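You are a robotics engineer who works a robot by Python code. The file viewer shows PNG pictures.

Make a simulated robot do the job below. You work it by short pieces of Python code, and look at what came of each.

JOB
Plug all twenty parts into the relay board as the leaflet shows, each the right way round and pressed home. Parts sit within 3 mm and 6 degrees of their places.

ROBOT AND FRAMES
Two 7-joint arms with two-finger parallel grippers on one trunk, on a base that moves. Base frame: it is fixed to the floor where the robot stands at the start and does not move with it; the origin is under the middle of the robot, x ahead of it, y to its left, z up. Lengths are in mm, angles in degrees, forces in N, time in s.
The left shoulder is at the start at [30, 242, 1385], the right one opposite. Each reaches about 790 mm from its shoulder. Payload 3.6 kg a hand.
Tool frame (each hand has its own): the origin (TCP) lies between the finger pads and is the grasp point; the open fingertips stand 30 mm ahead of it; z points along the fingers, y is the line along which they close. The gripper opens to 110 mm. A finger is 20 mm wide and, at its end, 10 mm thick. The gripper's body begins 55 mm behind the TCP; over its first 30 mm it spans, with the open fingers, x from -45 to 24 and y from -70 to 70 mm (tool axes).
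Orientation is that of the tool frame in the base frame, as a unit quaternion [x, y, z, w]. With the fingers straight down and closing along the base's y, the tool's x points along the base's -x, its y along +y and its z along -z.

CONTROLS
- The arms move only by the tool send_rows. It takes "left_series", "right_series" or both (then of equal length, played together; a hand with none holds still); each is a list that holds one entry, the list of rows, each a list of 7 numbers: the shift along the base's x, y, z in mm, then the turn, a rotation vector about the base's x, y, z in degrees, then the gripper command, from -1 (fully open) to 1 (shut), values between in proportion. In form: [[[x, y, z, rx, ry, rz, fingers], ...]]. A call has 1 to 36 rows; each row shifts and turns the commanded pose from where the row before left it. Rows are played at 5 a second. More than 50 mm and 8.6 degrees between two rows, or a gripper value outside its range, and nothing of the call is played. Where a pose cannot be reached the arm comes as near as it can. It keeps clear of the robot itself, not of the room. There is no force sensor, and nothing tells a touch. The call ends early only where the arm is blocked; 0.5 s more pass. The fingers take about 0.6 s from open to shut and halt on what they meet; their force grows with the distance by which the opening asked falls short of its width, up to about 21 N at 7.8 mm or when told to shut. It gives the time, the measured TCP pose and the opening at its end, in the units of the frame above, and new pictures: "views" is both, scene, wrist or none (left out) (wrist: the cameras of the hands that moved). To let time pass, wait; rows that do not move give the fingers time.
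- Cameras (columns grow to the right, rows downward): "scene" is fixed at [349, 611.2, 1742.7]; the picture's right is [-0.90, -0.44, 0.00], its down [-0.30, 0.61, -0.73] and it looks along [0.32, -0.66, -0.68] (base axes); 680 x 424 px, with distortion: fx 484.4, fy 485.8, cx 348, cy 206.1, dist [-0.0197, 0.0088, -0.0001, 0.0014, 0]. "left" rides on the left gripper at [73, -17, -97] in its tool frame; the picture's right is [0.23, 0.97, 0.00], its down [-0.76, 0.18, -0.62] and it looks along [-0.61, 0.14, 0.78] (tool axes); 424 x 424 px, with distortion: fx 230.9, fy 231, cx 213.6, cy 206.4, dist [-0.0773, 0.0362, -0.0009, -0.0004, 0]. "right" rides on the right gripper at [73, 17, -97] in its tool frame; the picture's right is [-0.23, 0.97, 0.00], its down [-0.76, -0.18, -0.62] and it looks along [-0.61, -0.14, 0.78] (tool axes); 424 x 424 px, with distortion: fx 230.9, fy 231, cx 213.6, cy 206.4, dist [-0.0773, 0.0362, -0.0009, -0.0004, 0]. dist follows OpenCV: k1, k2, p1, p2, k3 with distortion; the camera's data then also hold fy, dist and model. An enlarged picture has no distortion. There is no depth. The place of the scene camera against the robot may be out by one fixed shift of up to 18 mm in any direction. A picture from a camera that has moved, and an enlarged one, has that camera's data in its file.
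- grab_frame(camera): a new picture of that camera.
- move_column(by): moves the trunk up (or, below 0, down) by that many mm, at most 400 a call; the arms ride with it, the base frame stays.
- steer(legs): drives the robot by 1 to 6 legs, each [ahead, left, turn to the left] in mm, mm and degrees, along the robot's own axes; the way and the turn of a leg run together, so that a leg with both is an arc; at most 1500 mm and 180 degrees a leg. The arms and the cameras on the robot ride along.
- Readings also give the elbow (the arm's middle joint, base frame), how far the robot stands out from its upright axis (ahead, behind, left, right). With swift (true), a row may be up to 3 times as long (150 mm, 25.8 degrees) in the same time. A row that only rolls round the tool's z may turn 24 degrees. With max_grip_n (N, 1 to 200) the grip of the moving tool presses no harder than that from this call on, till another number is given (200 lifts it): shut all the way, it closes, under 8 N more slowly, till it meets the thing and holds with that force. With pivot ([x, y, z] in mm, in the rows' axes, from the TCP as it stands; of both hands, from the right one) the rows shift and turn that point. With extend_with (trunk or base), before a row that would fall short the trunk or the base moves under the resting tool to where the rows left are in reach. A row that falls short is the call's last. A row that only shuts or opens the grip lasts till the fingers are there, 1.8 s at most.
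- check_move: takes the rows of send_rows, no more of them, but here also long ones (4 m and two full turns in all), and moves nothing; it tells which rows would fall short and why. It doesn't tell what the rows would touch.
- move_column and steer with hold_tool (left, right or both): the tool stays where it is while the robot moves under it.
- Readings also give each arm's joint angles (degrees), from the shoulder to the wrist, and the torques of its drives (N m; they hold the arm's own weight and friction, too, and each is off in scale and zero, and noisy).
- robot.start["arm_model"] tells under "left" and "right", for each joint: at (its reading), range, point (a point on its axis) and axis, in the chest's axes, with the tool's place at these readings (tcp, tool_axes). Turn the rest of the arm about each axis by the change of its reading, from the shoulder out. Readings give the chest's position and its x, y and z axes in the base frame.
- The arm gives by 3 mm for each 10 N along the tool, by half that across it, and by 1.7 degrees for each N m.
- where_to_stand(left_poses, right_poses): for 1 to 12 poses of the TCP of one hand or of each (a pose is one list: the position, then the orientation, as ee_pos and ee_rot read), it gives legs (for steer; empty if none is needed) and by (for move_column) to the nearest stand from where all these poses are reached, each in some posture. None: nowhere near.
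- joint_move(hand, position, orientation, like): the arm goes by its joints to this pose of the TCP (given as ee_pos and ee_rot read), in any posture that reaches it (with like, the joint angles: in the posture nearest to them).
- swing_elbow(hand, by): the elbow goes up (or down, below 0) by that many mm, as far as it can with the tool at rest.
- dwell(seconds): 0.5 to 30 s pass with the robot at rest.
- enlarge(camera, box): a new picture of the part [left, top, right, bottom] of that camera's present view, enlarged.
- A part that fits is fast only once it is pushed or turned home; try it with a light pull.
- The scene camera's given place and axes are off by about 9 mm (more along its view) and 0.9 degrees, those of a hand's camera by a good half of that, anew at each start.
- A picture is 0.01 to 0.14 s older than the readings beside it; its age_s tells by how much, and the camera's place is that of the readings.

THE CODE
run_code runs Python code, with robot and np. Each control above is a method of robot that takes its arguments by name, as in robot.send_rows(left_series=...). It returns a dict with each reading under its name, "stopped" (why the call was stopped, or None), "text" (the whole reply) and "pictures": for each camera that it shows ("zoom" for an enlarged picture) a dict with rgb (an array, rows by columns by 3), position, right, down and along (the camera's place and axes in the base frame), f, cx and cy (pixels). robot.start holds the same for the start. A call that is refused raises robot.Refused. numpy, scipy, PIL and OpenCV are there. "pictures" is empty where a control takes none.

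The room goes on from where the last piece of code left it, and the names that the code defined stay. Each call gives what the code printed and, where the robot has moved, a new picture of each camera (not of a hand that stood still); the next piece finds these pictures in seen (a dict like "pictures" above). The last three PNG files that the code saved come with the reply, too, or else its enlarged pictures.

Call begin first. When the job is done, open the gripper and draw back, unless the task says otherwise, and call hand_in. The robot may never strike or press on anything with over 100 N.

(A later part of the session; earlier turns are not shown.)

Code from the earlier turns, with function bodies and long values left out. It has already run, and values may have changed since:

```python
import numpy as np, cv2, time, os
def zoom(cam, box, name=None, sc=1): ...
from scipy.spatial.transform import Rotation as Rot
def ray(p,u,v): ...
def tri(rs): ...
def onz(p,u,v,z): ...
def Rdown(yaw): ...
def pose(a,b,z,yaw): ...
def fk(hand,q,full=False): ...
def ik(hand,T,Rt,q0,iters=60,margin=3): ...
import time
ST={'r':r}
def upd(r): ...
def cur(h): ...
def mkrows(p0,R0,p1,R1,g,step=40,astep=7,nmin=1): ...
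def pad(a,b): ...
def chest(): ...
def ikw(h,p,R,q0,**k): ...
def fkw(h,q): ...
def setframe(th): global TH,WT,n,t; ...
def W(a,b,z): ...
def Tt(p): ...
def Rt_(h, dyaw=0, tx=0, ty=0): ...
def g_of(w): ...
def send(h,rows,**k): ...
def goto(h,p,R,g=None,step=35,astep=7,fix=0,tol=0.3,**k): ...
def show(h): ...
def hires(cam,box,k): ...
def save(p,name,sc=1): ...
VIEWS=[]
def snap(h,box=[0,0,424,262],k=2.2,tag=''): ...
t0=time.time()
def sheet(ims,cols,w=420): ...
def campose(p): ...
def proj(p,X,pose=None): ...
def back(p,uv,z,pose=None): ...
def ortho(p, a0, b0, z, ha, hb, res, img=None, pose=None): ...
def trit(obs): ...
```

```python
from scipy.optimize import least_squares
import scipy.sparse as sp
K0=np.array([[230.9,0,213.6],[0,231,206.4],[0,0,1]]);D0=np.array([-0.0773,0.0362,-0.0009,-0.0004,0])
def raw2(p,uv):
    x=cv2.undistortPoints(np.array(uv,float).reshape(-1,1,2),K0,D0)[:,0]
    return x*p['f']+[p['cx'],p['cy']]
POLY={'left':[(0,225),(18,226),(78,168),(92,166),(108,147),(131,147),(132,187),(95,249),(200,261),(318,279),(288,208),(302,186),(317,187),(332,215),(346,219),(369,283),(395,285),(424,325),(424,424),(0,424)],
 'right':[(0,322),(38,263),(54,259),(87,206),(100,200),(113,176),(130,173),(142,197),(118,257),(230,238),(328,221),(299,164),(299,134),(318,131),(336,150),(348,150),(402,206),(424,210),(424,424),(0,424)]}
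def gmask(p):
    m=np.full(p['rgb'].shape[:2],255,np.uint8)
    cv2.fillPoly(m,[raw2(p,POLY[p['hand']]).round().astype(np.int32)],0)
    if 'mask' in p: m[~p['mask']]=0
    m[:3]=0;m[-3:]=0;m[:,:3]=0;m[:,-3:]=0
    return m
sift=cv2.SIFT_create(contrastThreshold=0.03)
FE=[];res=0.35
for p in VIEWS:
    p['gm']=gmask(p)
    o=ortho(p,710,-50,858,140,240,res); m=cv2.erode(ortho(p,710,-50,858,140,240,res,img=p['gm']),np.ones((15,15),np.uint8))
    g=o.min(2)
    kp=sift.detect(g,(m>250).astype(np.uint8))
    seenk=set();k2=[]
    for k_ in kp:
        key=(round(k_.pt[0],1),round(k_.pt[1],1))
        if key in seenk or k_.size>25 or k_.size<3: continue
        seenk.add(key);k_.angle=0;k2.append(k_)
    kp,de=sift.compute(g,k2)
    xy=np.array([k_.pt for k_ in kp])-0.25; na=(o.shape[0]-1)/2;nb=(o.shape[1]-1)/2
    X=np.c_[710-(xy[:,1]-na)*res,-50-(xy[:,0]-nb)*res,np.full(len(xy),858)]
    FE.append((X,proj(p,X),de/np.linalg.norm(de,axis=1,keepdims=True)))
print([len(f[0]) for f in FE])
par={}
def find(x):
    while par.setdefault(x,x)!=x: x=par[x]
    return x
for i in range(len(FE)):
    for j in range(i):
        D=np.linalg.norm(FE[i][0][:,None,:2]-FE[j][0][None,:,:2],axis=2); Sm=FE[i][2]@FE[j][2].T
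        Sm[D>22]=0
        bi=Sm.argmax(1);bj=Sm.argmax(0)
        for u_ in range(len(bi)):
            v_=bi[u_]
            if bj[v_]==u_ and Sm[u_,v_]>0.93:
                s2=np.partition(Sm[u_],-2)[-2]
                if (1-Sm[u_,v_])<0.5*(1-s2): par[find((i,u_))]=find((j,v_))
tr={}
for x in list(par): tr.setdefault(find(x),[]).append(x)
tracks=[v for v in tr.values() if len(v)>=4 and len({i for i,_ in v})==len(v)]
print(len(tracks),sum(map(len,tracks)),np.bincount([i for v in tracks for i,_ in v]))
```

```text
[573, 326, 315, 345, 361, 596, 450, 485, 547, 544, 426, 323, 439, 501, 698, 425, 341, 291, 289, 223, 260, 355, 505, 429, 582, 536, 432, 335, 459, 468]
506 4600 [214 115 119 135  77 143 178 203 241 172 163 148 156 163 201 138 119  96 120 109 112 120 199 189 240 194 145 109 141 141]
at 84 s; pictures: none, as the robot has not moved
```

```python
def eepose(p):
    e,R=p['ee']; return Tt(e),WT.T@R.as_matrix()
MN={}
for h in ('left','right'):
    cs=[];rs=[]
    for p in VIEWS:
        if p['hand']==h:
            C,Rc=campose(p); e,Rm=eepose(p); cs.append(Rm.T@(C-e)); rs.append(Rm.T@Rc)
    MN[h]=(np.mean(cs,0),Rot.from_matrix(np.array(rs)).mean().as_matrix()); print(h,MN[h][0],np.std(cs,0),MN[h][1].T.round(3).tolist())
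def toolread(p):
    c,Rm=MN[p['hand']]; C,Rc=campose(p); R2=Rc@Rm.T; e2=C-R2@c; e1,R1=eepose(p)
    return (e1+e2)/2,Rot.from_matrix(np.array([R1,R2])).mean().as_matrix()
def rv(x): return Rot.from_rotvec(x).as_matrix()
MT={h:(MN[h][0].copy(),MN[h][1].copy()) for h in MN}
def BA(views,X0,obs,sig=0.6,iters=15,fixX=None,verbose=True):
    # obs: (view, point, u, v)
    nv=len(views);npt=len(X0); vi=obs[:,0].astype(int);pi=obs[:,1].astype(int)
    TR=[toolread(p) for p in views]; te=np.array([a for a,b in TR]);tR=np.array([b for a,b in TR])
    P0=[p.get('pose') or campose(p) for p in views]; C0=np.array([a for a,b in P0]);R0=np.array([b for a,b in P0])
    hi=np.array([p['hand']=='right' for p in views]).astype(int)
    mc0=np.array([MT['left'][0],MT['right'][0]]);mR0=np.array([MT['left'][1],MT['right'][1]])
    f=np.array([p['f'] for p in views]);cc=np.array([[p['cx'],p['cy']] for p in views])
    def unp(x):
        v=x[:6*nv].reshape(nv,6);m=x[6*nv:6*nv+12].reshape(2,6)
        return C0+v[:,:3],rv(v[:,3:]/200)@R0,mc0+m[:,:3],rv(m[:,3:]/200)@mR0,X0+x[6*nv+12:].reshape(npt,3)
    def fun(x):
        C,R,mc,mR,X=unp(x)
        Y=np.einsum('ni,nij->nj',X[pi]-C[vi],R[vi]); e=(cc[vi]+f[vi,None]*Y[:,:2]/Y[:,2:]-obs[:,2:4])/sig
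        Rt=R@mR[hi].transpose(0,2,1); T=C-np.einsum('nij,nj->ni',Rt,mc[hi])
        pr=np.c_[(T-te)/0.7,np.degrees(Rot.from_matrix(Rt@tR.transpose(0,2,1)).as_rotvec())/0.15]
        return np.r_[e.ravel(),pr.ravel()]
    x=np.zeros(6*nv+12+3*npt); no=len(obs)
    for it in range(iters):
        r0=fun(x); I=[];Jx=[];V=[]
        ro=np.arange(2*no); rp=2*no+np.arange(6*nv)
        for k_ in range(6):
            d=np.zeros_like(x); d[k_:6*nv:6]=1e-4; dr=(fun(x+d)-r0)/1e-4
            I+=[ro,rp];Jx+=[6*np.repeat(vi,2)+k_,6*np.repeat(np.arange(nv),6)+k_];V+=[dr[ro],dr[rp]]
            d=np.zeros_like(x); d[6*nv+k_]=d[6*nv+6+k_]=1e-4; dr=(fun(x+d)-r0)/1e-4
            I+=[rp];Jx+=[6*nv+6*np.repeat(hi,6)+k_];V+=[dr[rp]]
        for k_ in range(3):
            d=np.zeros_like(x); d[6*nv+12+k_::3]=1e-4; dr=(fun(x+d)-r0)/1e-4
            I+=[ro];Jx+=[6*nv+12+3*np.repeat(pi,2)+k_];V+=[dr[ro]]
        J=sp.csr_matrix((np.concatenate(V),(np.concatenate(I),np.concatenate(Jx))),shape=(len(r0),len(x)))
        en=np.linalg.norm(r0[:2*no].reshape(-1,2),axis=1); s=max(1.5,np.median(en)*1.5)
        w=np.r_[np.repeat(1/(1+(en/s)**2),2),np.ones(6*nv)]
        Hh=(J.T@sp.diags(w)@J).toarray()+1e-4*np.eye(len(x))
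        x=x-np.linalg.solve(Hh,J.T@(w*r0))
    r0=fun(x); en=np.linalg.norm(r0[:2*no].reshape(-1,2),axis=1)*sig; pr=r0[2*no:].reshape(nv,6)*[.7,.7,.7,.15,.15,.15]
    C,R,mc,mR,X=unp(x)
    for i,p in enumerate(views): p['pose']=(C[i],R[i])
    for i,h in enumerate(('left','right')):
        MT[h]=(mc[i],mR[i])
        if verbose: print(h,'mount',mc[i],'delta',mc[i]-MN[h][0],np.degrees(Rot.from_matrix(mR[i]@MN[h][1].T).as_rotvec()))
    if verbose:
        cov=np.linalg.inv(Hh); print('mount sd',np.sqrt(np.diag(cov)[6*nv:6*nv+12]))
        print('median px',np.median(en),'inl',(en<1.5).mean(),'prior rms',pr.std(0))
    return X,en,pr
obs=np.array([[i,k_,*FE[i][1][u_]] for k_,v in enumerate(tracks) for i,u_ in v])
X0=np.array([np.median([FE[i][0][u_] for i,u_ in v],0) for v in tracks])
X,en,pr=BA(VIEWS,X0,obs,iters=20)
print(pr)
good=np.array([np.median(en[obs[:,1]==k_])<0.6 for k_ in range(len(X))])
print(np.histogram(X[good,2],bins=np.arange(835,870,1.0)))
```

```text
left [ 73.03 -17.83 -97.05] [1.06 0.76 0.92] [[0.228, 0.974, -0.0], [-0.761, 0.178, -0.623], [-0.607, 0.142, 0.782]]
right [ 73.14  16.76 -96.74] [0.8  0.75 0.73] [[-0.227, 0.974, 0.0], [-0.761, -0.178, -0.624], [-0.607, -0.142, 0.782]]
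left mount [ 76.94 -19.76 -95.88] delta [ 3.91 -1.93  1.17] [ 0.26  0.32 -0.28]
right mount [  71.6    18.75 -100.95] delta [-1.54  1.99 -4.21] [ 0.34 -0.12  0.79]
mount sd [0.34 0.34 1.08 0.21 0.2  0.29 0.34 0.34 1.09 0.2  0.2  0.29]
median px 0.15275939563231558 inl 0.99 prior rms [0.43 0.41 0.49 0.04 0.04 0.04]
[[-0.49 -0.48 -0.99 -0.06  0.06 -0.08]
 [ 0.19 -0.01 -0.13 -0.07  0.   -0.04]
 [ 0.72  0.54 -0.1   0.03 -0.02 -0.04]
 [ 0.36  0.28 -0.11  0.03  0.02  0.01]
 [ 0.43  0.41 -0.79  0.07 -0.03 -0.05]
 [-0.1  -0.33  0.22  0.    0.01 -0.01]
 [-0.09  0.1   0.29  0.03 -0.01  0.05]
 [-0.2  -0.22  0.12 -0.    0.04 -0.02]
 [-0.51  0.21 -0.47  0.04  0.03  0.02]
 [ 0.19 -0.65 -0.04 -0.01  0.01  0.03]
 [ 0.39  0.02  0.03 -0.05 -0.06 -0.01]
 [ 0.71 -0.85  0.56  0.02  0.    0.05]
 [-0.22  0.4   0.36 -0.01  0.01  0.01]
 [ 0.66  0.31  0.74 -0.06 -0.05  0.03]
 [ 0.11  0.    0.19 -0.05 -0.04  0.03]
 [ 0.2  -0.29 -0.35  0.01  0.03  0.08]
 [ 0.41 -0.23  0.09  0.01 -0.03  0.04]
 [-0.17 -0.29  0.98 -0.05  0.04  0.04]
 [-0.45  0.79 -0.79 -0.03 -0.02 -0.02]
 [-0.25 -0.48  0.57 -0.02  0.02  0.01]
 [-0.05  0.11  0.8   0.02 -0.02 -0.02]
 [-0.07 -0.31 -0.11 -0.01 -0.01  0.02]
 [-0.38  0.36  0.2   0.    0.01  0.01]
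 [-0.83 -0.21 -0.43 -0.05 -0.02  0.  ]
 [ 0.39 -0.38 -0.64  0.07  0.04 -0.04]
 [-0.55  0.03  0.19 -0.01 -0.05 -0.04]
 [-0.2  -0.38  0.2  -0.03 -0.02 -0.08]
 [-0.31  0.6  -0.72 -0.04  0.03  0.06]
 [-0.62  0.79  0.37  0.03  0.08 -0.  ]
 [ 0.73  0.15 -0.2   0.03 -0.06 -0.06]]
(array([  0,   0,   0,   0,   0,   0,   0,   0,   0,   0,   0,   0,   0,   0,   0,   0,   0,   0,   0,   0,   0,   0,   0,   0,   0,   0,   0,   0,   2, 452,
         0,   0,   0,   0]), array([835., 836., 837., 838., 839., 840., 841., 842., 843., 844., 845., 846., 847., 848., 849., 850., 851., 852., 853., 854., 855., 856., 857., 858., 859.,
       860., 861., 862., 863., 864., 865., 866., 867., 868., 869.]))
at 84 s; pictures: none, as the robot has not moved
```

```python
Xg=X[good]; b_=Xg[Xg[:,2]<866]; co=np.linalg.lstsq(np.c_[b_[:,0]-710,b_[:,1]+50,np.ones(len(b_))],b_[:,2],rcond=None)[0]; print(co*[1000,1000,1],b_[:,2].std())
print(Xg[Xg[:,2]>866][np.argsort(Xg[Xg[:,2]>866][:,0])])
ZB=co[2]
def mosaic(views,a0,b0,z,ha,hb,res):
    ims=[];
    for p in views:
        o=ortho(p,a0,b0,z,ha,hb,res).astype(np.float32); m=ortho(p,a0,b0,z,ha,hb,res,img=p['gm'])
        o[m<250]=np.nan; ims.append(o)
    return np.nan_to_num(np.nanmedian(np.array(ims),0)).astype(np.uint8)
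import warnings; warnings.filterwarnings('ignore')
zs=np.median(Xg[Xg[:,2]>866][:,2]); print(zs)
MO=mosaic(VIEWS,710,-50,zs,140,240,1/3); save(MO,'a.png')
```

```text
[ -0.42  -0.14 864.44] 0.11225951822520763
[[ 605.4  -114.72  880.78]
 [ 605.68   23.1   880.03]
 [ 617.22 -221.03  880.76]
 [ 617.24 -223.5   880.76]
 [ 617.35 -196.25  880.73]
 [ 617.54 -155.25  880.83]
 [ 617.77 -141.48  880.88]
 [ 618.03 -100.41  880.72]
 [ 618.16  -89.14  880.16]
 [ 679.94 -224.15  880.61]
 [ 679.95 -221.49  880.76]
 [ 680.13 -210.44  880.67]
 [ 680.35 -166.7   880.79]
 [ 680.47 -150.72  880.81]
 [ 681.7   -52.38  880.69]
 [ 693.06  -60.57  880.78]
 [ 702.59  -39.66  878.73]
 [ 751.02 -221.62  880.55]
 [ 779.35  -48.47  880.99]
 [ 779.68  -14.    880.7 ]
 [ 779.9    21.33  880.77]
 [ 780.91  -46.97  880.71]
 [ 781.22  -15.41  880.46]
 [ 781.44   22.83  880.65]
 [ 781.7    54.35  880.5 ]
 [ 781.93   92.61  880.58]
 [ 782.12  124.21  880.63]
 [ 782.34  -48.34  880.62]
 [ 782.74  -13.93  880.31]
 [ 782.91   21.42  880.51]
 [ 789.72 -224.94  880.52]
 [ 801.47  -96.64  880.53]
 [ 811.3  -225.02  880.41]]
880.6655233418102
at 84 s; pictures: a.png
```

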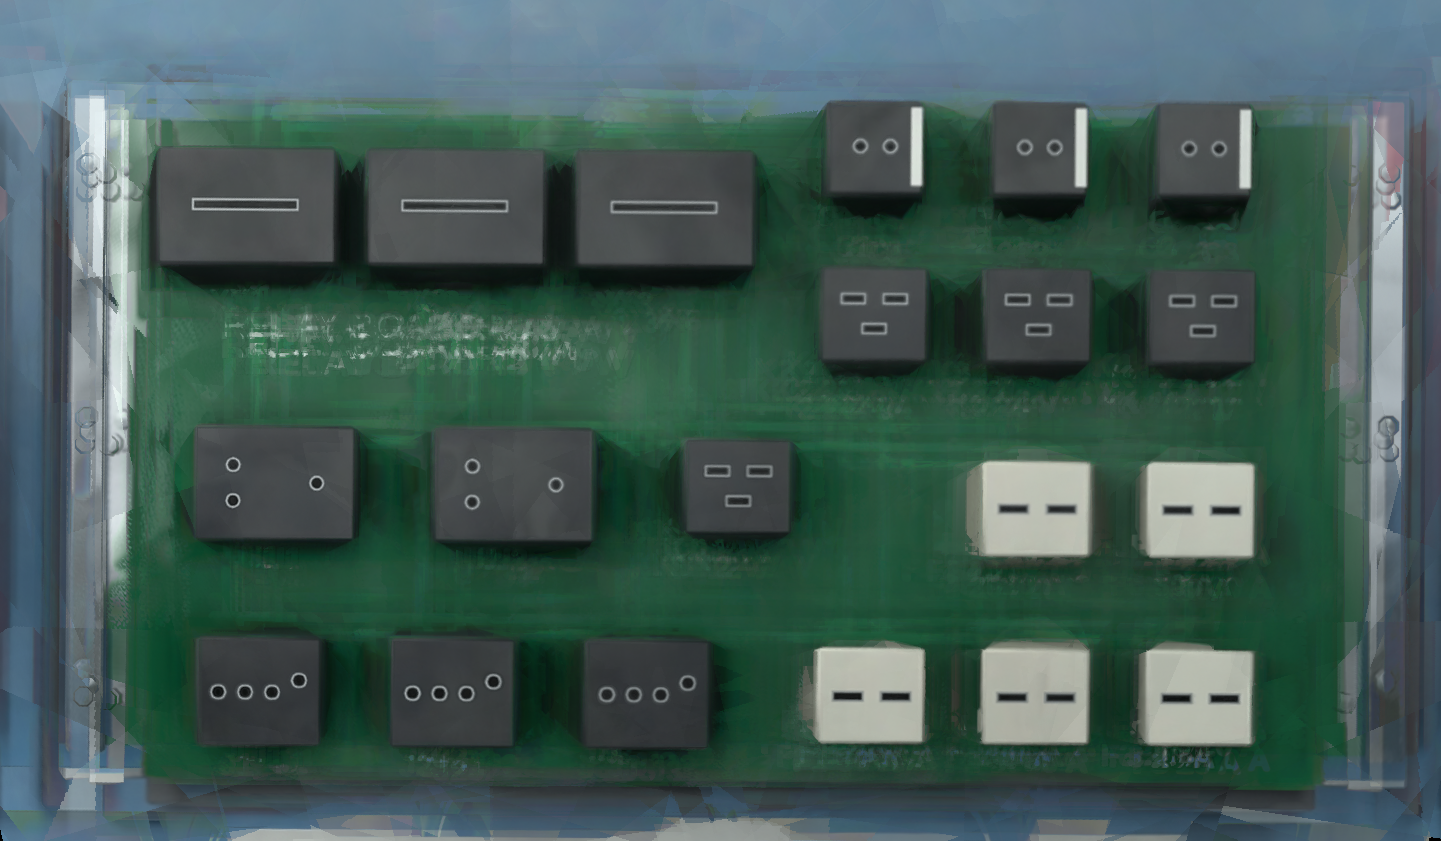

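```python
ZS=880.7
RES=0.2
t0=time.time()
MS=mosaic(VIEWS,710,-50,ZS,140,240,RES); MB=mosaic(VIEWS,710,-50,ZB,140,240,RES)
def m2ab(u,v): return np.array([710-(v-700)*RES,-50-(u-1200)*RES])
def ab2m(a,b): return np.array([1200-(b+50)/RES,700-(a-710)/RES])
S0=dict(J1=(258,691),J2=(452,693),J3=(647,694),F1=(870,695),F2=(1035,697),F3=(1200,698),U1=(274,483),U2=(514,485),K1=(738,486),F4=(1037,509),F5=(1201,510),
  X1=(245,205),X2=(454,206),X3=(664,208),K2=(874,314),K3=(1038,315),K4=(1202,316),C1=(875,146),C2=(1040,147),C3=(1204,149))
S0={k:np.array([710-(v-420)/3,-50-(u-720)/3]) for k,(u,v) in S0.items()}
HOLES={}
g=MS.min(2).astype(np.float32)
from scipy import ndimage as ndi
for k,c in S0.items():
    u,v=ab2m(*c).round().astype(int); hw={'J':92,'F':78,'U':110,'K':72,'X':110,'C':48}[k[0]]; hh=55
    s=g[v-hh:v+hh+1,u-hw:u+hw+1]; bg=np.median(s)
    m=(s<bg-50) if k[0]=='F' else ndi.binary_fill_holes(s>bg+0.45*(np.percentile(s,99)-bg))
    lab,nl=ndi.label(m); hs=[]
    for i in range(1,nl+1):
        if (lab==i).sum()>150:
            cy_,cx_=ndi.center_of_mass(lab==i); ys,xs=np.nonzero(lab==i); hs.append([*m2ab(u-hw+cx_,v-hh+cy_),(np.ptp(ys)+1)*RES,(np.ptp(xs)+1)*RES])
    hs=np.array(sorted(hs,key=lambda x:-x[1])); HOLES[k]=hs; print(k,c,(hs-[*c,0,0]).round(2).tolist())
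save(MB,'a.png',0.6); print(time.time()-t0)
```

```text
Python died in this piece (out of memory, or a crash in a library). The names are as they were before it; the robot is as its last call left it.
at 84 s; pictures: none, as the robot has not moved
```

```python
ZS=880.7
RES=0.2
t0=time.time()
def bigmosaic(views,z):
    out=np.zeros((1401,2401,3),np.uint8)
    for v in range(100,1401,200):
        for u in range(200,2401,400):
            a,b=710-(v-700)*RES,-50-(u-1200)*RES
            out[v-100:v+101,u-200:u+201]=mosaic(views,a,b,z,20,40,RES)
    return out
MS=bigmosaic(VIEWS,ZS); MB=bigmosaic(VIEWS,ZB)
def m2ab(u,v): return np.array([710-(v-700)*RES,-50-(u-1200)*RES])
def ab2m(a,b): return np.array([1200-(b+50)/RES,700-(a-710)/RES])
S0=dict(J1=(258,691),J2=(452,693),J3=(647,694),F1=(870,695),F2=(1035,697),F3=(1200,698),U1=(274,483),U2=(514,485),K1=(738,486),F4=(1037,509),F5=(1201,510),
  X1=(245,205),X2=(454,206),X3=(664,208),K2=(874,314),K3=(1038,315),K4=(1202,316),C1=(875,146),C2=(1040,147),C3=(1204,149))
S0={k:np.array([710-(v-420)/3,-50-(u-720)/3]) for k,(u,v) in S0.items()}
HOLES={}
g=MS.min(2).astype(np.float32)
from scipy import ndimage as ndi
for k,c in S0.items():
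    u,v=ab2m(*c).round().astype(int); hw={'J':92,'F':78,'U':110,'K':72,'X':110,'C':48}[k[0]]; hh=55
    s=g[v-hh:v+hh+1,u-hw:u+hw+1]; bg=np.median(s)
    m=(s<bg-50) if k[0]=='F' else ndi.binary_fill_holes(s>bg+0.45*(np.percentile(s,99)-bg))
    lab,nl=ndi.label(m); hs=[]
    for i in range(1,nl+1):
        if (lab==i).sum()>150:
            cy_,cx_=ndi.center_of_mass(lab==i); ys,xs=np.nonzero(lab==i); hs.append([*m2ab(u-hw+cx_,v-hh+cy_),(np.ptp(ys)+1)*RES,(np.ptp(xs)+1)*RES])
    hs=np.array(sorted(hs,key=lambda x:-x[1])); HOLES[k]=hs; print(k,c,(hs-[*c,0,0]).round(2).tolist())
save(MB,'a.png',0.6); print(time.time()-t0)
```

```text
J1 [619.67 104.  ] [[-0.1, 13.43, 5.2, 5.4], [-0.18, 4.47, 5.2, 5.4], [-0.24, -4.51, 5.2, 5.6], [3.69, -13.51, 5.2, 5.6]]
J2 [619.    39.33] [[0.09, 13.29, 5.2, 5.4], [0.02, 4.32, 5.0, 5.6], [-0.06, -4.66, 5.2, 5.6], [3.9, -13.64, 5.2, 5.6]]
J3 [618.67 -25.67] [[-0.01, 13.52, 5.4, 5.8], [-0.09, 4.55, 5.4, 5.6], [-0.15, -4.44, 5.2, 5.6], [3.79, -13.43, 5.2, 5.8]]
F1 [ 618.33 -100.  ] [[-0.24, 7.61, 2.8, 9.8], [-0.43, -8.43, 2.8, 9.8]]
F2 [ 617.67 -155.  ] [[0.03, 7.8, 2.8, 9.8], [-0.1, -8.31, 2.8, 9.6]]
F3 [ 617.33 -210.  ] [[-0.04, 7.9, 3.2, 10.0], [-0.11, -8.05, 3.0, 9.8]]
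U1 [689.    98.67] [[-5.64, 13.83, 5.0, 5.2], [6.28, 13.76, 5.0, 5.0], [0.15, -14.08, 5.0, 5.0]]
U2 [688.33  18.67] [[-5.51, 14.07, 5.0, 5.2], [6.36, 14.01, 5.2, 5.2], [0.21, -13.81, 5.2, 5.2]]
K1 [688. -56.] [[5.17, 7.02, 4.4, 9.0], [-4.84, 0.12, 4.2, 8.8], [5.06, -7.04, 4.2, 9.0]]
F4 [ 680.33 -155.67] [[0.16, 8.02, 2.8, 9.8], [0.03, -8.07, 2.8, 9.6]]
F5 [ 680.   -210.33] [[0.08, 7.85, 3.0, 10.0], [-0.07, -8.05, 3.0, 9.8]]
X1 [781.67 108.33] [[0.34, 0.14, 4.6, 35.8]]
X2 [781.33  38.67] [[0.18, -0.04, 4.4, 35.8]]
X3 [780.67 -31.33] [[0.35, 0.23, 4.6, 36.0]]
K2 [ 745.33 -101.33] [[5.27, 7.03, 4.2, 8.8], [-4.73, 0.13, 4.2, 8.6], [5.2, -6.93, 4.4, 8.8]]
K3 [ 745. -156.] [[5.21, 6.9, 4.2, 8.8], [-4.8, -0.06, 4.2, 8.8], [5.12, -7.11, 4.4, 8.8]]
K4 [ 744.67 -210.67] [[5.16, 6.82, 4.6, 9.2], [-4.81, -0.08, 4.4, 9.0], [5.01, -7.14, 4.4, 9.0]]
C1 [ 801.33 -101.67] [[0.13, 5.03, 5.2, 5.6], [0.04, -4.95, 5.4, 5.4]]
C2 [ 801.   -156.67] [[0.05, 5.19, 5.4, 5.6], [-0.08, -4.78, 5.4, 5.4]]
C3 [ 800.33 -211.33] [[0.27, 5.07, 5.4, 5.6], [0.19, -4.89, 5.2, 5.4]]
82.101398229599
at 84 s; pictures: a.png
```

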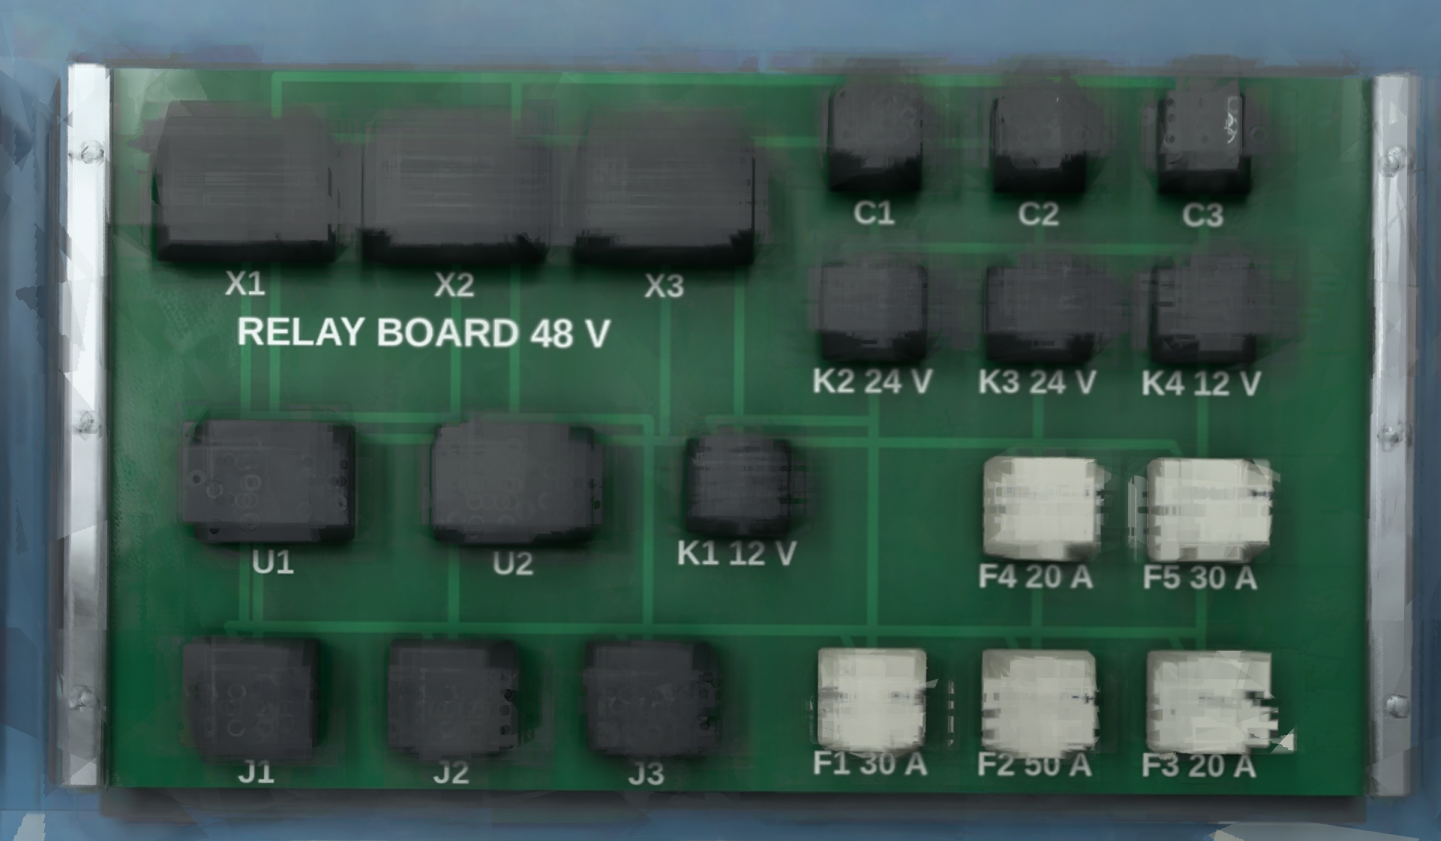

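```python
BYAW=-0.42
SOCK={}
for k,hs in HOLES.items():
    if k[0]=='J': c=np.array([hs[:3,0].mean()-0.03,hs[:,1].mean()])
    elif k[0] in 'FCX': c=hs[:,:2].mean(0)
    elif k[0]=='U': c=(hs[:2,:2].mean(0)+hs[2,:2])/2
    elif k[0]=='K': c=(hs[[0,2],:2].mean(0)+hs[1,:2])/2
    SOCK[k]=c
print({k:v.round(2).tolist() for k,v in SOCK.items()})
LM=[]
def addlm(M,a,b,z,ha,hb,name):
    u,v=ab2m(a,b).round().astype(int); a,b=m2ab(u,v); na=int(round(ha/RES));nb=int(round(hb/RES))
    LM.append(dict(X=np.array([a,b,z]),ha=na*RES,hb=nb*RES,T=M[v-na:v+na+1,u-nb:u+nb+1].min(2).astype(np.float32),name=name))
for k,hs in HOLES.items():
    if k[0]=='X':
        for s in (-1,1): addlm(MS,hs[0,0],hs[0,1]+s*16,ZS,5,6,k)
    elif k[0]=='J':
        for i in (0,2): addlm(MS,*hs[i:i+2,:2].mean(0),ZS,7,9,k)
    elif k[0]=='U':
        addlm(MS,*hs[:2,:2].mean(0),ZS,10.5,5,k); addlm(MS,*hs[2,:2],ZS,5,5,k)
    elif k[0]=='F':
        for i in (0,1): addlm(MS,*hs[i,:2],ZS,4,7,k)
    elif k[0]=='K': addlm(MS,*SOCK[k],ZS,9,13.5,k)
    elif k[0]=='C': addlm(MS,*SOCK[k],ZS,5,9.5,k)
tx=[(245,284,22),(454,285,22),(664,286,22),(873,212,22),(1038,214,22),(1203,215,22),(273,562,22),(513,563,22),(256,772,19),(451,772,19),(646,773,19),
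 (258,332,24),(305,332,24),(375,333,26),(425,333,26),(465,334,22),(553,335,24),(597,335,16),
 (832,381,21),(883,382,21),(920,382,14),(998,382,21),(1048,383,21),(1085,383,14),(1162,384,21),(1213,384,21),(1250,385,14),(696,552,21),(748,553,21),(785,554,14),
 (998,576,21),(1047,577,21),(1082,577,14),(1163,577,21),(1212,578,21),(1247,578,14),(832,764,21),(881,764,21),(917,764,14),(997,765,21),(1046,765,21),(1081,765,14),(1162,766,21),(1211,766,21),(1246,766,14)]
for u,v,hw in tx: addlm(MB,710-(v-420)/3,-50-(u-720)/3,ZB,5.2 if v<700 else 4.0,hw/3,'txt')
def toolfrom(p):
    c,Rm=MT[p['hand']]; C,Rc=p['pose']; R=Rc@Rm.T; return C-R@c,R
def readpose(p):
    e,R=toolread(p); c,Rm=MT[p['hand']]; return e+R@c,R@Rm
def subpk(s):
    _,mx,_,(x,y)=cv2.minMaxLoc(s)
    if not(0<x<s.shape[1]-1 and 0<y<s.shape[0]-1): return None
    dx=(s[y,x-1]-s[y,x+1])/(2*(s[y,x-1]-2*s[y,x]+s[y,x+1])); dy=(s[y-1,x]-s[y+1,x])/(2*(s[y-1,x]-2*s[y,x]+s[y+1,x]))
    return x+dx,y+dy,mx
def locate(p,lms=None,srch=3.0,thr=0.8,verbose=True,osig=0.06):
    lms=LM if lms is None else lms
    p0=readpose(p); pose=p0; g=p['rgb'].min(2).astype(np.float32); Hh,Ww=g.shape
    for rnd,sr in enumerate((srch,1.0)):
        ob=[]
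        for l in lms:
            X=l['X']
            if ((X-pose[0])@pose[1])[2]<30: continue
            cs=proj(p,X+np.array([[sa*l['ha'],sb*l['hb'],0] for sa in (-1,1) for sb in (-1,1)]),pose)
            if cs.min()<0 or cs[:,0].max()>Ww-1 or cs[:,1].max()>Hh-1: continue
            o=ortho(p,X[0],X[1],X[2],l['ha']+sr,l['hb']+sr,RES,img=g,pose=pose)
            s=cv2.matchTemplate(o,l['T'],cv2.TM_CCOEFF_NORMED); pk=subpk(s)
            if pk is None or pk[2]<thr: continue
            m=(s.shape[0]-1)/2; Xo=X+np.array([-(pk[1]-m)*RES,-(pk[0]-m)*RES,0])
            ob.append((X,proj(p,Xo,pose),pk[2],l['name']))
        if len(ob)<1:
            p['pose']=p0; p['nlm']=0
            if verbose: print('locate: no landmarks')
            return None
        Xs=np.array([o[0] for o in ob]);uv=np.array([o[1] for o in ob])
        def fun(x,w):
            ps=(p0[0]+x[:3],rv(x[3:]/200)@p0[1])
            dist=((Xs-ps[0])@ps[1])[:,2]
            e=(proj(p,Xs,ps)-uv)*(dist/p['f'])[:,None]/0.06
            return np.r_[(e*w[:,None]).ravel(),x[:3]/1.0,np.degrees(x[3:]/200)/osig]
        w=np.ones(len(ob)); x=np.zeros(6)
        for s_ in (20,8,4,3,3):
            so=least_squares(fun,x,args=(w,)); x=so.x
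            en=np.linalg.norm(fun(x,np.ones(len(ob)))[:-6].reshape(-1,2),axis=1); w=1/np.sqrt(1+(en/s_)**2)**2
        pose=(p0[0]+x[:3],rv(x[3:]/200)@p0[1])
    p['pose']=pose; p['nlm']=int((en<4).sum()); p['sd']=np.sqrt(np.diag(np.linalg.inv(so.jac.T@so.jac)))[:3]
    if verbose: print('locate: %d/%d lm, res %.2f mm, shift'%(p['nlm'],len(ob),np.median(en)*0.06),x[:3],'rot',np.degrees(x[3:]/200),'sd',p['sd'])
    return pose
for p in VIEWS[::3]:
    q=dict(p); old=p['pose']; locate(q); print('   vs BA',q['pose'][0]-old[0])
```

```text
{'J1': [619.46, 103.97], 'J2': [618.98, 39.16], 'J3': [618.55, -25.62], 'F1': [618.0, -100.41], 'F2': [617.64, -155.26], 'F3': [617.26, -210.07], 'U1': [689.23, 98.53], 'U2': [688.65, 18.78], 'K1': [688.13, -55.94], 'F4': [680.43, -155.69], 'F5': [680.01, -210.43], 'X1': [782.01, 108.47], 'X2': [781.51, 38.63], 'X3': [781.02, -31.11], 'K2': [745.59, -101.24], 'K3': [745.18, -156.08], 'K4': [744.8, -210.79], 'C1': [801.42, -101.63], 'C2': [800.98, -156.46], 'C3': [800.56, -211.24]}
locate: 44/44 lm, res 0.02 mm, shift [-0.35 -0.44 -1.02] rot [-0.04  0.05 -0.08] sd [0.07 0.05 0.04]
   vs BA [-0.07 -0.08  0.03]
locate: 31/31 lm, res 0.02 mm, shift [ 0.23  0.27 -0.1 ] rot [ 0.02 -0.02  0.  ] sd [0.06 0.06 0.07]
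   vs BA [-0.16  0.05 -0.05]
locate: 35/35 lm, res 0.03 mm, shift [-0.2   0.06  0.29] rot [ 0.03 -0.03  0.05] sd [0.07 0.05 0.05]
   vs BA [-0.03  0.04 -0.04]
locate: 49/50 lm, res 0.06 mm, shift [ 0.06 -0.7  -0.07] rot [-0.   -0.03  0.03] sd [0.07 0.06 0.04]
   vs BA [-0.16 -0.03 -0.04]
locate: 27/27 lm, res 0.03 mm, shift [-0.35  0.36  0.41] rot [ 0.   -0.02  0.01] sd [0.1  0.07 0.1 ]
   vs BA [-0.13 -0.06  0.07]
locate: 30/30 lm, res 0.04 mm, shift [ 0.23 -0.41 -0.39] rot [ 0.03 -0.01  0.07] sd [0.12 0.08 0.06]
   vs BA [-0.13 -0.08 -0.05]
locate: 19/19 lm, res 0.03 mm, shift [-0.47  0.78 -0.78] rot [-0.01 -0.   -0.01] sd [0.12 0.1  0.1 ]
   vs BA [ 0.04 -0.07 -0.02]
locate: 25/26 lm, res 0.04 mm, shift [-0.07 -0.34 -0.05] rot [-0.02 -0.02  0.04] sd [0.08 0.08 0.07]
   vs BA [ 0.   -0.03  0.06]
locate: 52/52 lm, res 0.05 mm, shift [ 0.15 -0.49 -0.7 ] rot [ 0.07 -0.04 -0.02] sd [0.07 0.06 0.04]
   vs BA [-0.33 -0.05 -0.12]
locate: 30/30 lm, res 0.03 mm, shift [-0.37  0.66 -0.85] rot [-0.02 -0.02  0.05] sd [0.09 0.07 0.09]
   vs BA [-0.19 -0.03 -0.16]
at 84 s; pictures: none, as the robot has not moved
```

```python
TV={'left':[],'right':[]}
goto('right',W(680,-400,1020),Rt_('right'))
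lst=[(660,250,990,0,0,0),(780,250,990,0,0,0),(780,370,1000,0,0,0),(660,370,1000,0,0,0),(700,420,1040,0,0,0),(680,380,1010,85,0,0),(680,260,1010,85,0,0),(740,300,1010,-50,0,0),(700,300,1040,0,-25,0)]
for h in ('left','right'):
    for (a,b,z,dy,tx_,ty) in lst:
        if h=='right': b=-110-b; dy=-dy; tx_=-tx_
        p0,R0=cur(h); rows=mkrows(p0,R0,W(a,b,z),Rt_(h,dy,tx_,ty),-1)
        c=robot.check_move(**{h+'_series':[rows]})['text']
        if 'every row' not in c: print('skip',a,b,z,dy,c); continue
        goto(h,W(a,b,z),Rt_(h,dy,tx_,ty)); p=snap(h,tag='tray'); p['pose']=readpose(p); p['gm']=gmask(p); TV[h].append(p)
    goto(h,W(680,330 if h=='left' else -430,1020),Rt_(h))
save(sheet(TV['left'],3,480),'a.png');save(sheet(TV['right'],3,480),'b.png')
```

```text
at 121 s; pictures: scene, right, a.png, b.png
```

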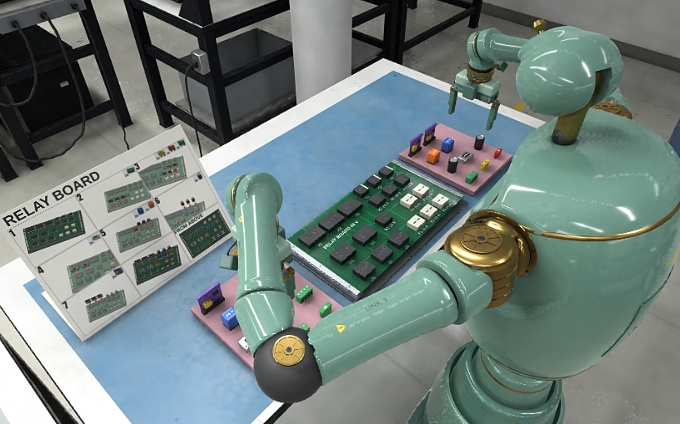

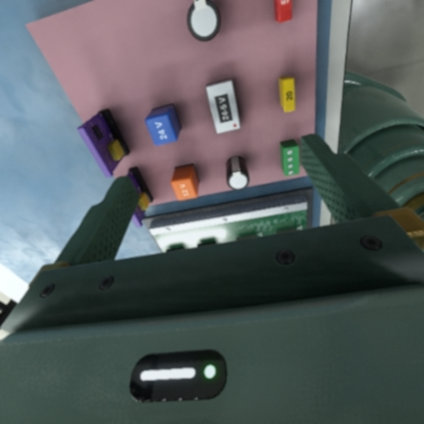

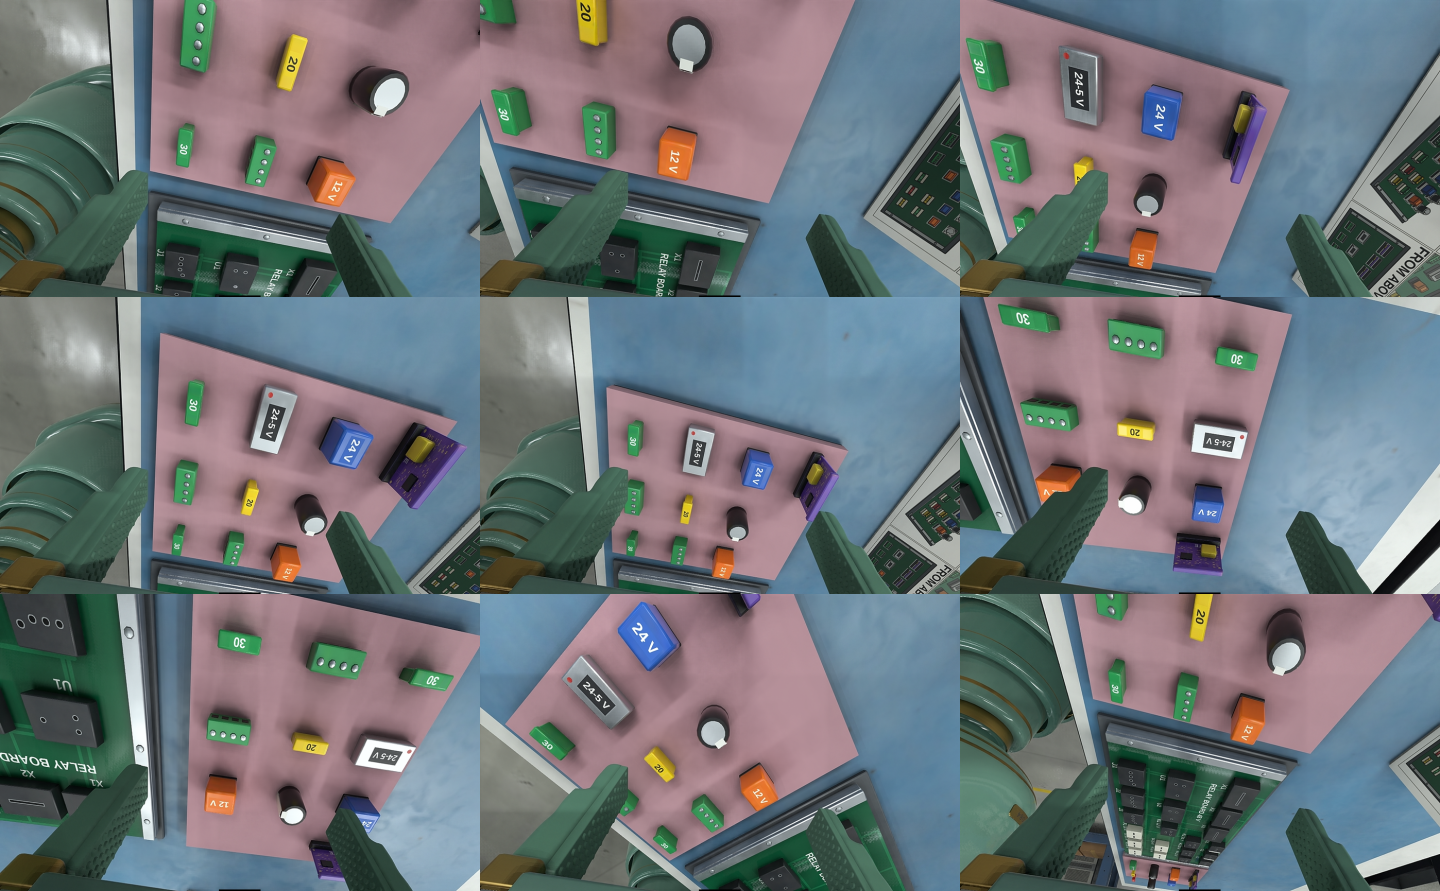

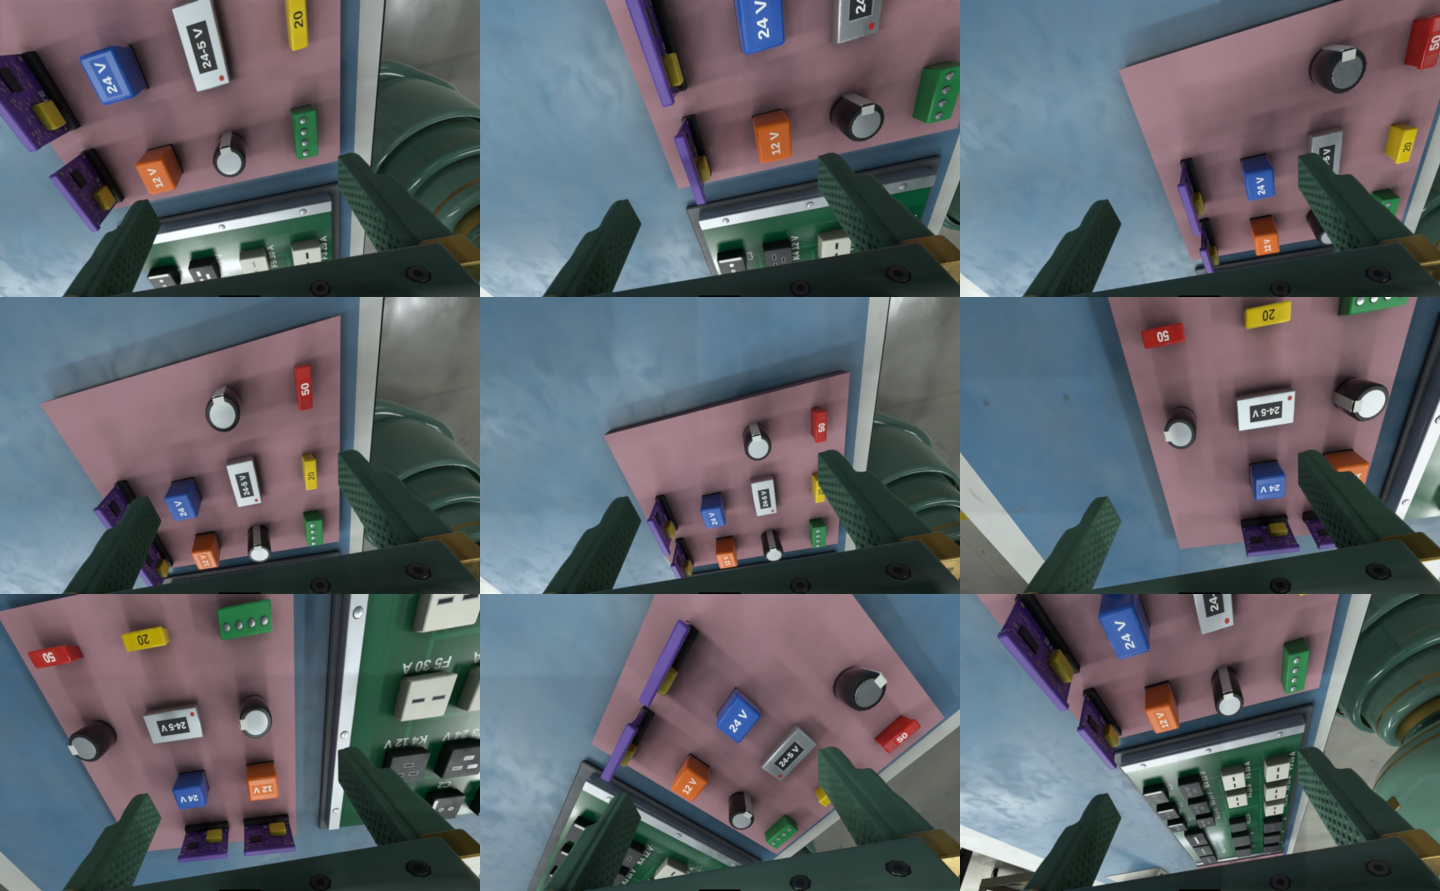

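```python
def feats(p,a0,b0,z,ha,hb,res=0.3):
    o=ortho(p,a0,b0,z,ha,hb,res); m=cv2.erode(ortho(p,a0,b0,z,ha,hb,res,img=p['gm']),np.ones((15,15),np.uint8))
    g=cv2.cvtColor(o,cv2.COLOR_RGB2GRAY)
    kp=cv2.SIFT_create(contrastThreshold=0.03).detect(g,(m>250).astype(np.uint8)); sk=set();k2=[]
    for k_ in kp:
        key=(round(k_.pt[0],1),round(k_.pt[1],1))
        if key in sk or k_.size>20 or k_.size<3: continue
        sk.add(key);k_.angle=0;k2.append(k_)
    kp,de=cv2.SIFT_create().compute(g,k2)
    xy=np.array([k_.pt for k_ in kp])-0.25; na=(o.shape[0]-1)/2;nb=(o.shape[1]-1)/2
    X=np.c_[a0-(xy[:,1]-na)*res,b0-(xy[:,0]-nb)*res,np.full(len(xy),z)]
    return X,proj(p,X),de/np.linalg.norm(de,axis=1,keepdims=True)
def mktracks(views,F,minlen=3):
    par={}
    def find(x):
        while par.setdefault(x,x)!=x: x=par[x]
        return x
    for i in range(len(F)):
        for j in range(i):
            Ci=views[i]['pose'][0];Cj=views[j]['pose'][0]
            di=F[i][0]-Ci;dj=F[j][0]-Cj
            cr=np.cross(di[:,None],dj[None]); ed=np.abs(cr@(Ci-Cj))/np.linalg.norm(cr,axis=2)
            D=np.linalg.norm(F[i][0][:,None,:2]-F[j][0][None,:,:2],axis=2); Sm=F[i][2]@F[j][2].T
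            Sm[(D>35)|(ed>2)]=0
            bi=Sm.argmax(1);bj=Sm.argmax(0)
            for u_ in range(len(bi)):
                v_=bi[u_]
                if bj[v_]==u_ and Sm[u_,v_]>0.92:
                    s2=np.partition(Sm[u_],-2)[-2]
                    if (1-Sm[u_,v_])<0.6*(1-s2): par[find((i,u_))]=find((j,v_))
    tr={}
    for x in list(par): tr.setdefault(find(x),[]).append(x)
    return [v for v in tr.values() if len(v)>=minlen and len({i for i,_ in v})==len(v)]
del sift
TRX={}
allv=VIEWS+TV['left']+TV['right']
obs_all=[obs];Xall=[X];off=len(X)
for hi_,h in enumerate(('left','right')):
    F=[feats(p,720,310 if h=='left' else -420,885,140,140) for p in TV[h]]
    tk=mktracks(TV[h],F); 
    X0=np.array([trit([(TV[h][i],F[i][1][u_]) for i,u_ in v])[0] for v in tk])
    ob=np.array([[30+9*hi_+i,off+k_,*F[i][1][u_]] for k_,v in enumerate(tk) for i,u_ in v])
    print(h,len(tk),np.bincount(ob[:,0].astype(int))[30:]); TRX[h]=(off,off+len(tk)); off+=len(tk); obs_all.append(ob); Xall.append(X0)
# tie to the board through landmarks is left to the readings; keep the board map fixed by working on copies
MT0={h:(MT[h][0].copy(),MT[h][1].copy()) for h in MT}
cp=[dict(p) for p in VIEWS]
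OA=np.vstack(obs_all)
X2,en2,pr2=BA(cp+TV['left']+TV['right'],np.vstack(Xall),OA,iters=8)
print('board shift',np.median(X2[:len(X)]-X,0))
```

```text
left 126 [34 40 68 91 97 48 51 66 50]
right 97 [ 0  0  0  0  0  0  0  0  0 62 30 38 72 55 59 73 52 50]
left mount [ 77.   -20.01 -96.34] delta [ 3.96 -2.18  0.71] [ 0.25  0.31 -0.26]
right mount [  71.85   18.99 -101.39] delta [-1.29  2.22 -4.66] [ 0.35 -0.13  0.81]
mount sd [0.29 0.28 0.82 0.17 0.17 0.25 0.29 0.28 0.83 0.17 0.18 0.25]
median px 0.1517449092946471 inl 0.9847409510290986 prior rms [0.41 0.42 0.44 0.04 0.04 0.05]
board shift [-0.17 -0.09  0.31]
at 121 s; pictures: none, as the robot has not moved
```

```python
sh=-np.median(X2[:len(X)]-X,0); MT=MT0; X2=X2+sh
for p in TV['left']+TV['right']: p['pose']=(p['pose'][0]+sh,p['pose'][1])
del cp
from scipy.cluster.hierarchy import fclusterdata
for h in ('left','right'):
    idx=[k_ for k_ in range(*TRX[h]) if np.max(en2[OA[:,1]==k_])<0.5]
    Y=X2[idx]; cl=fclusterdata(Y[:,:2],16,criterion='distance')
    for c in sorted(set(cl)):
        y=Y[cl==c]; print(h,y[:,:2].mean(0),np.sort(y[:,2]).round(1))
save(mosaic(TV['left'],720,310,882,135,135,0.3),'a.png'); save(mosaic(TV['right'],720,-420,882,135,135,0.3),'b.png')
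```

```text
left [825.68 166.44] [860.9 861.4]
left [836.92 206.2 ] [860.3]
left [620.61 164.3 ] [868.5 869.3]
left [588.26 168.45] [863.  865.4]
left [707.69 165.15] [860.3 869.6]
left [801.82 419.69] [861.9]
left [802.23 366.2 ] [861.4]
left [612.06 395.68] [883.9 883.9 884.  884.  884. ]
left [611.06 245.42] [883.8 883.8 883.9 883.9 883.9]
left [677.02 320.62] [882.7 883.7 883.8 883.8 883.8 883.9]
left [677.35 395.14] [875.5 875.7 875.9 875.9 875.9 875.9 875.9 875.9 875.9 875.9 876.  876.  876.  876.  876.  876.  876.  876.  876.  876.  876.  876.  876.  876.1]
left [741.   393.06] [861.3 896.8 896.8 896.8 896.8 896.8 896.8 896.9 896.9 896.9 896.9 897. ]
left [742.29 308.2 ] [900.7 900.9 901.3]
left [676.7  247.86] [861.5 881.7 881.9 882.1 882.2]
left [739.68 245.4 ] [861.6 896.6 896.7 896.7 896.7 896.7 896.8 896.8 896.8 896.8 896.9 896.9 896.9 897. ]
left [614.71 305.75] [881.7]
right [ 606.11 -503.1 ] [883.5 883.5 883.5 883.6 883.6 883.7 883.7]
right [ 737.19 -355.65] [896.  896.4 896.4 896.4 896.4 896.4 896.4 896.5 896.5 896.5 896.5 896.5 896.5 896.5 896.5 896.7 896.8]
right [ 735.95 -430.06] [896.4 896.5 896.5 896.5 896.5 896.5 896.6 896.6 896.6 896.6 896.6 896.6 896.7 896.7]
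right [ 605.5 -430.8] [883.4 883.4 883.6 883.6]
right [ 607.76 -370.52] [879.8 880.5 880.7]
right [ 609.6  -350.07] [880.9]
right [ 670.62 -427.56] [875.3 875.3 875.3 875.3 875.4 875.4 875.4 875.5 875.5 875.5 875.5 875.5 875.5 875.5 875.5 875.6 875.6 875.6 875.6 875.6 875.6 875.6 875.6 875.6 875.6 875.6
 875.7 875.7 875.8]
right [ 666.37 -365.82] [900.6]
right [ 800.77 -382.53] [917.6]
right [ 792.81 -274.93] [867.6]
at 121 s; pictures: a.png, b.png
```

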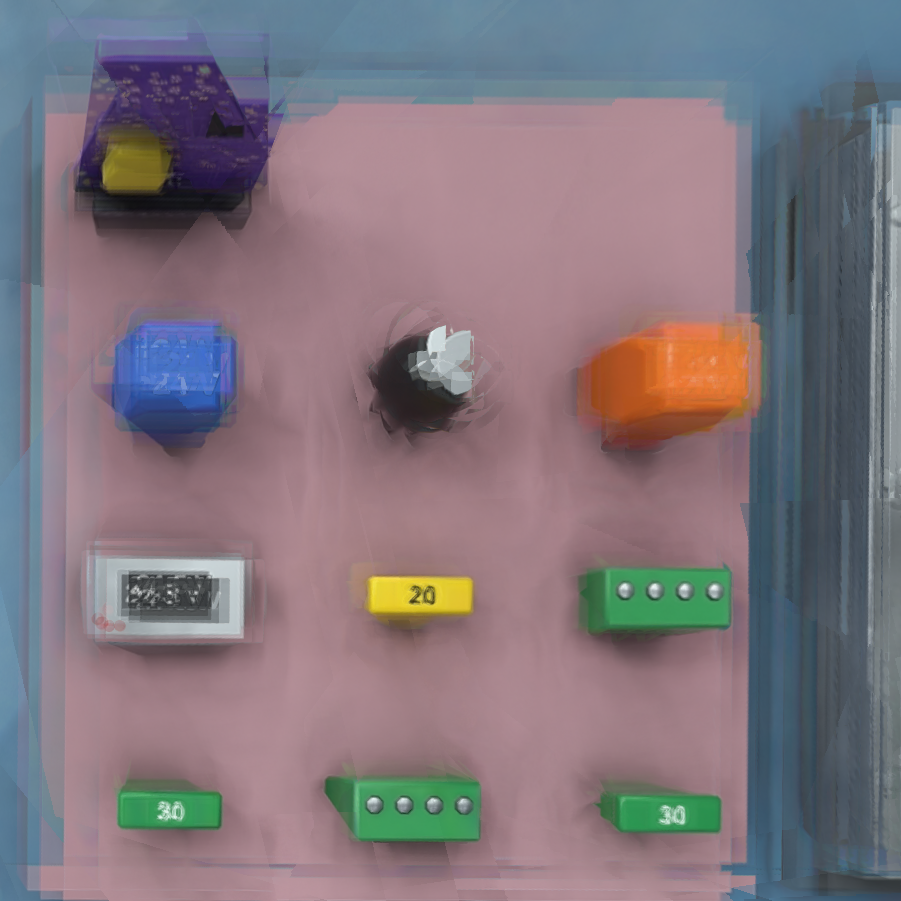

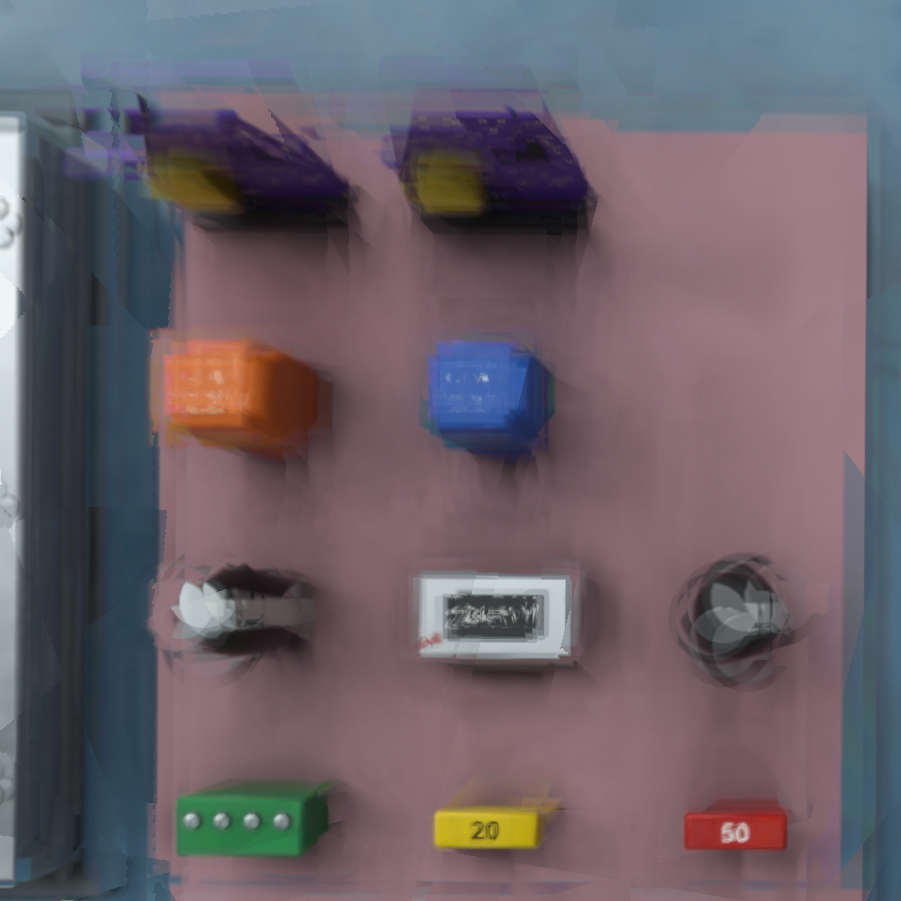

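```python
PT={'Lg1':('F',612,394.5,883.9),'Lt1':('J',612,319.5,881.2),'Lg2':('F',611,244.5,883.9),'Lu':('U',677,395,876),'Ly':('F',676.5,320,883.8),'Lt2':('J',676,245,881.2),
'Lb':('K',742,395,896.8),'Lc':('C',741.5,320,901),'Lo':('K',741,245,896.8),'Lx':('X',807,395.5,917.9),
'Rt':('J',606.5,-355.5,880.8),'Ry':('F',606,-430.5,883.5),'Rr':('F',605.5,-505.5,883.5),'Rc1':('C',671.5,-355,900.6),'Ru':('U',671,-430,875.5),'Rc2':('C',670.5,-505,900.6),
'Ro':('K',736.5,-354.5,896.5),'Rb':('K',736,-429.5,896.5),'Rx1':('X',801.5,-354,917.5),'Rx2':('X',801,-429,917.5)}
ims=[];TOP={}
for k,(ty,a,b,z) in PT.items():
    m=mosaic(TV['left' if k[0]=='L' else 'right'],a,b,z,20,30,1/6); TOP[k]=m.copy()
    m[120,::4]=255;m[::4,180]=255; cv2.putText(m,k,(3,18),0,0.6,(255,255,255),2); ims.append(m)
save(sheet(ims,4,361),'a.png')
```

```text
at 121 s; pictures: a.png
```

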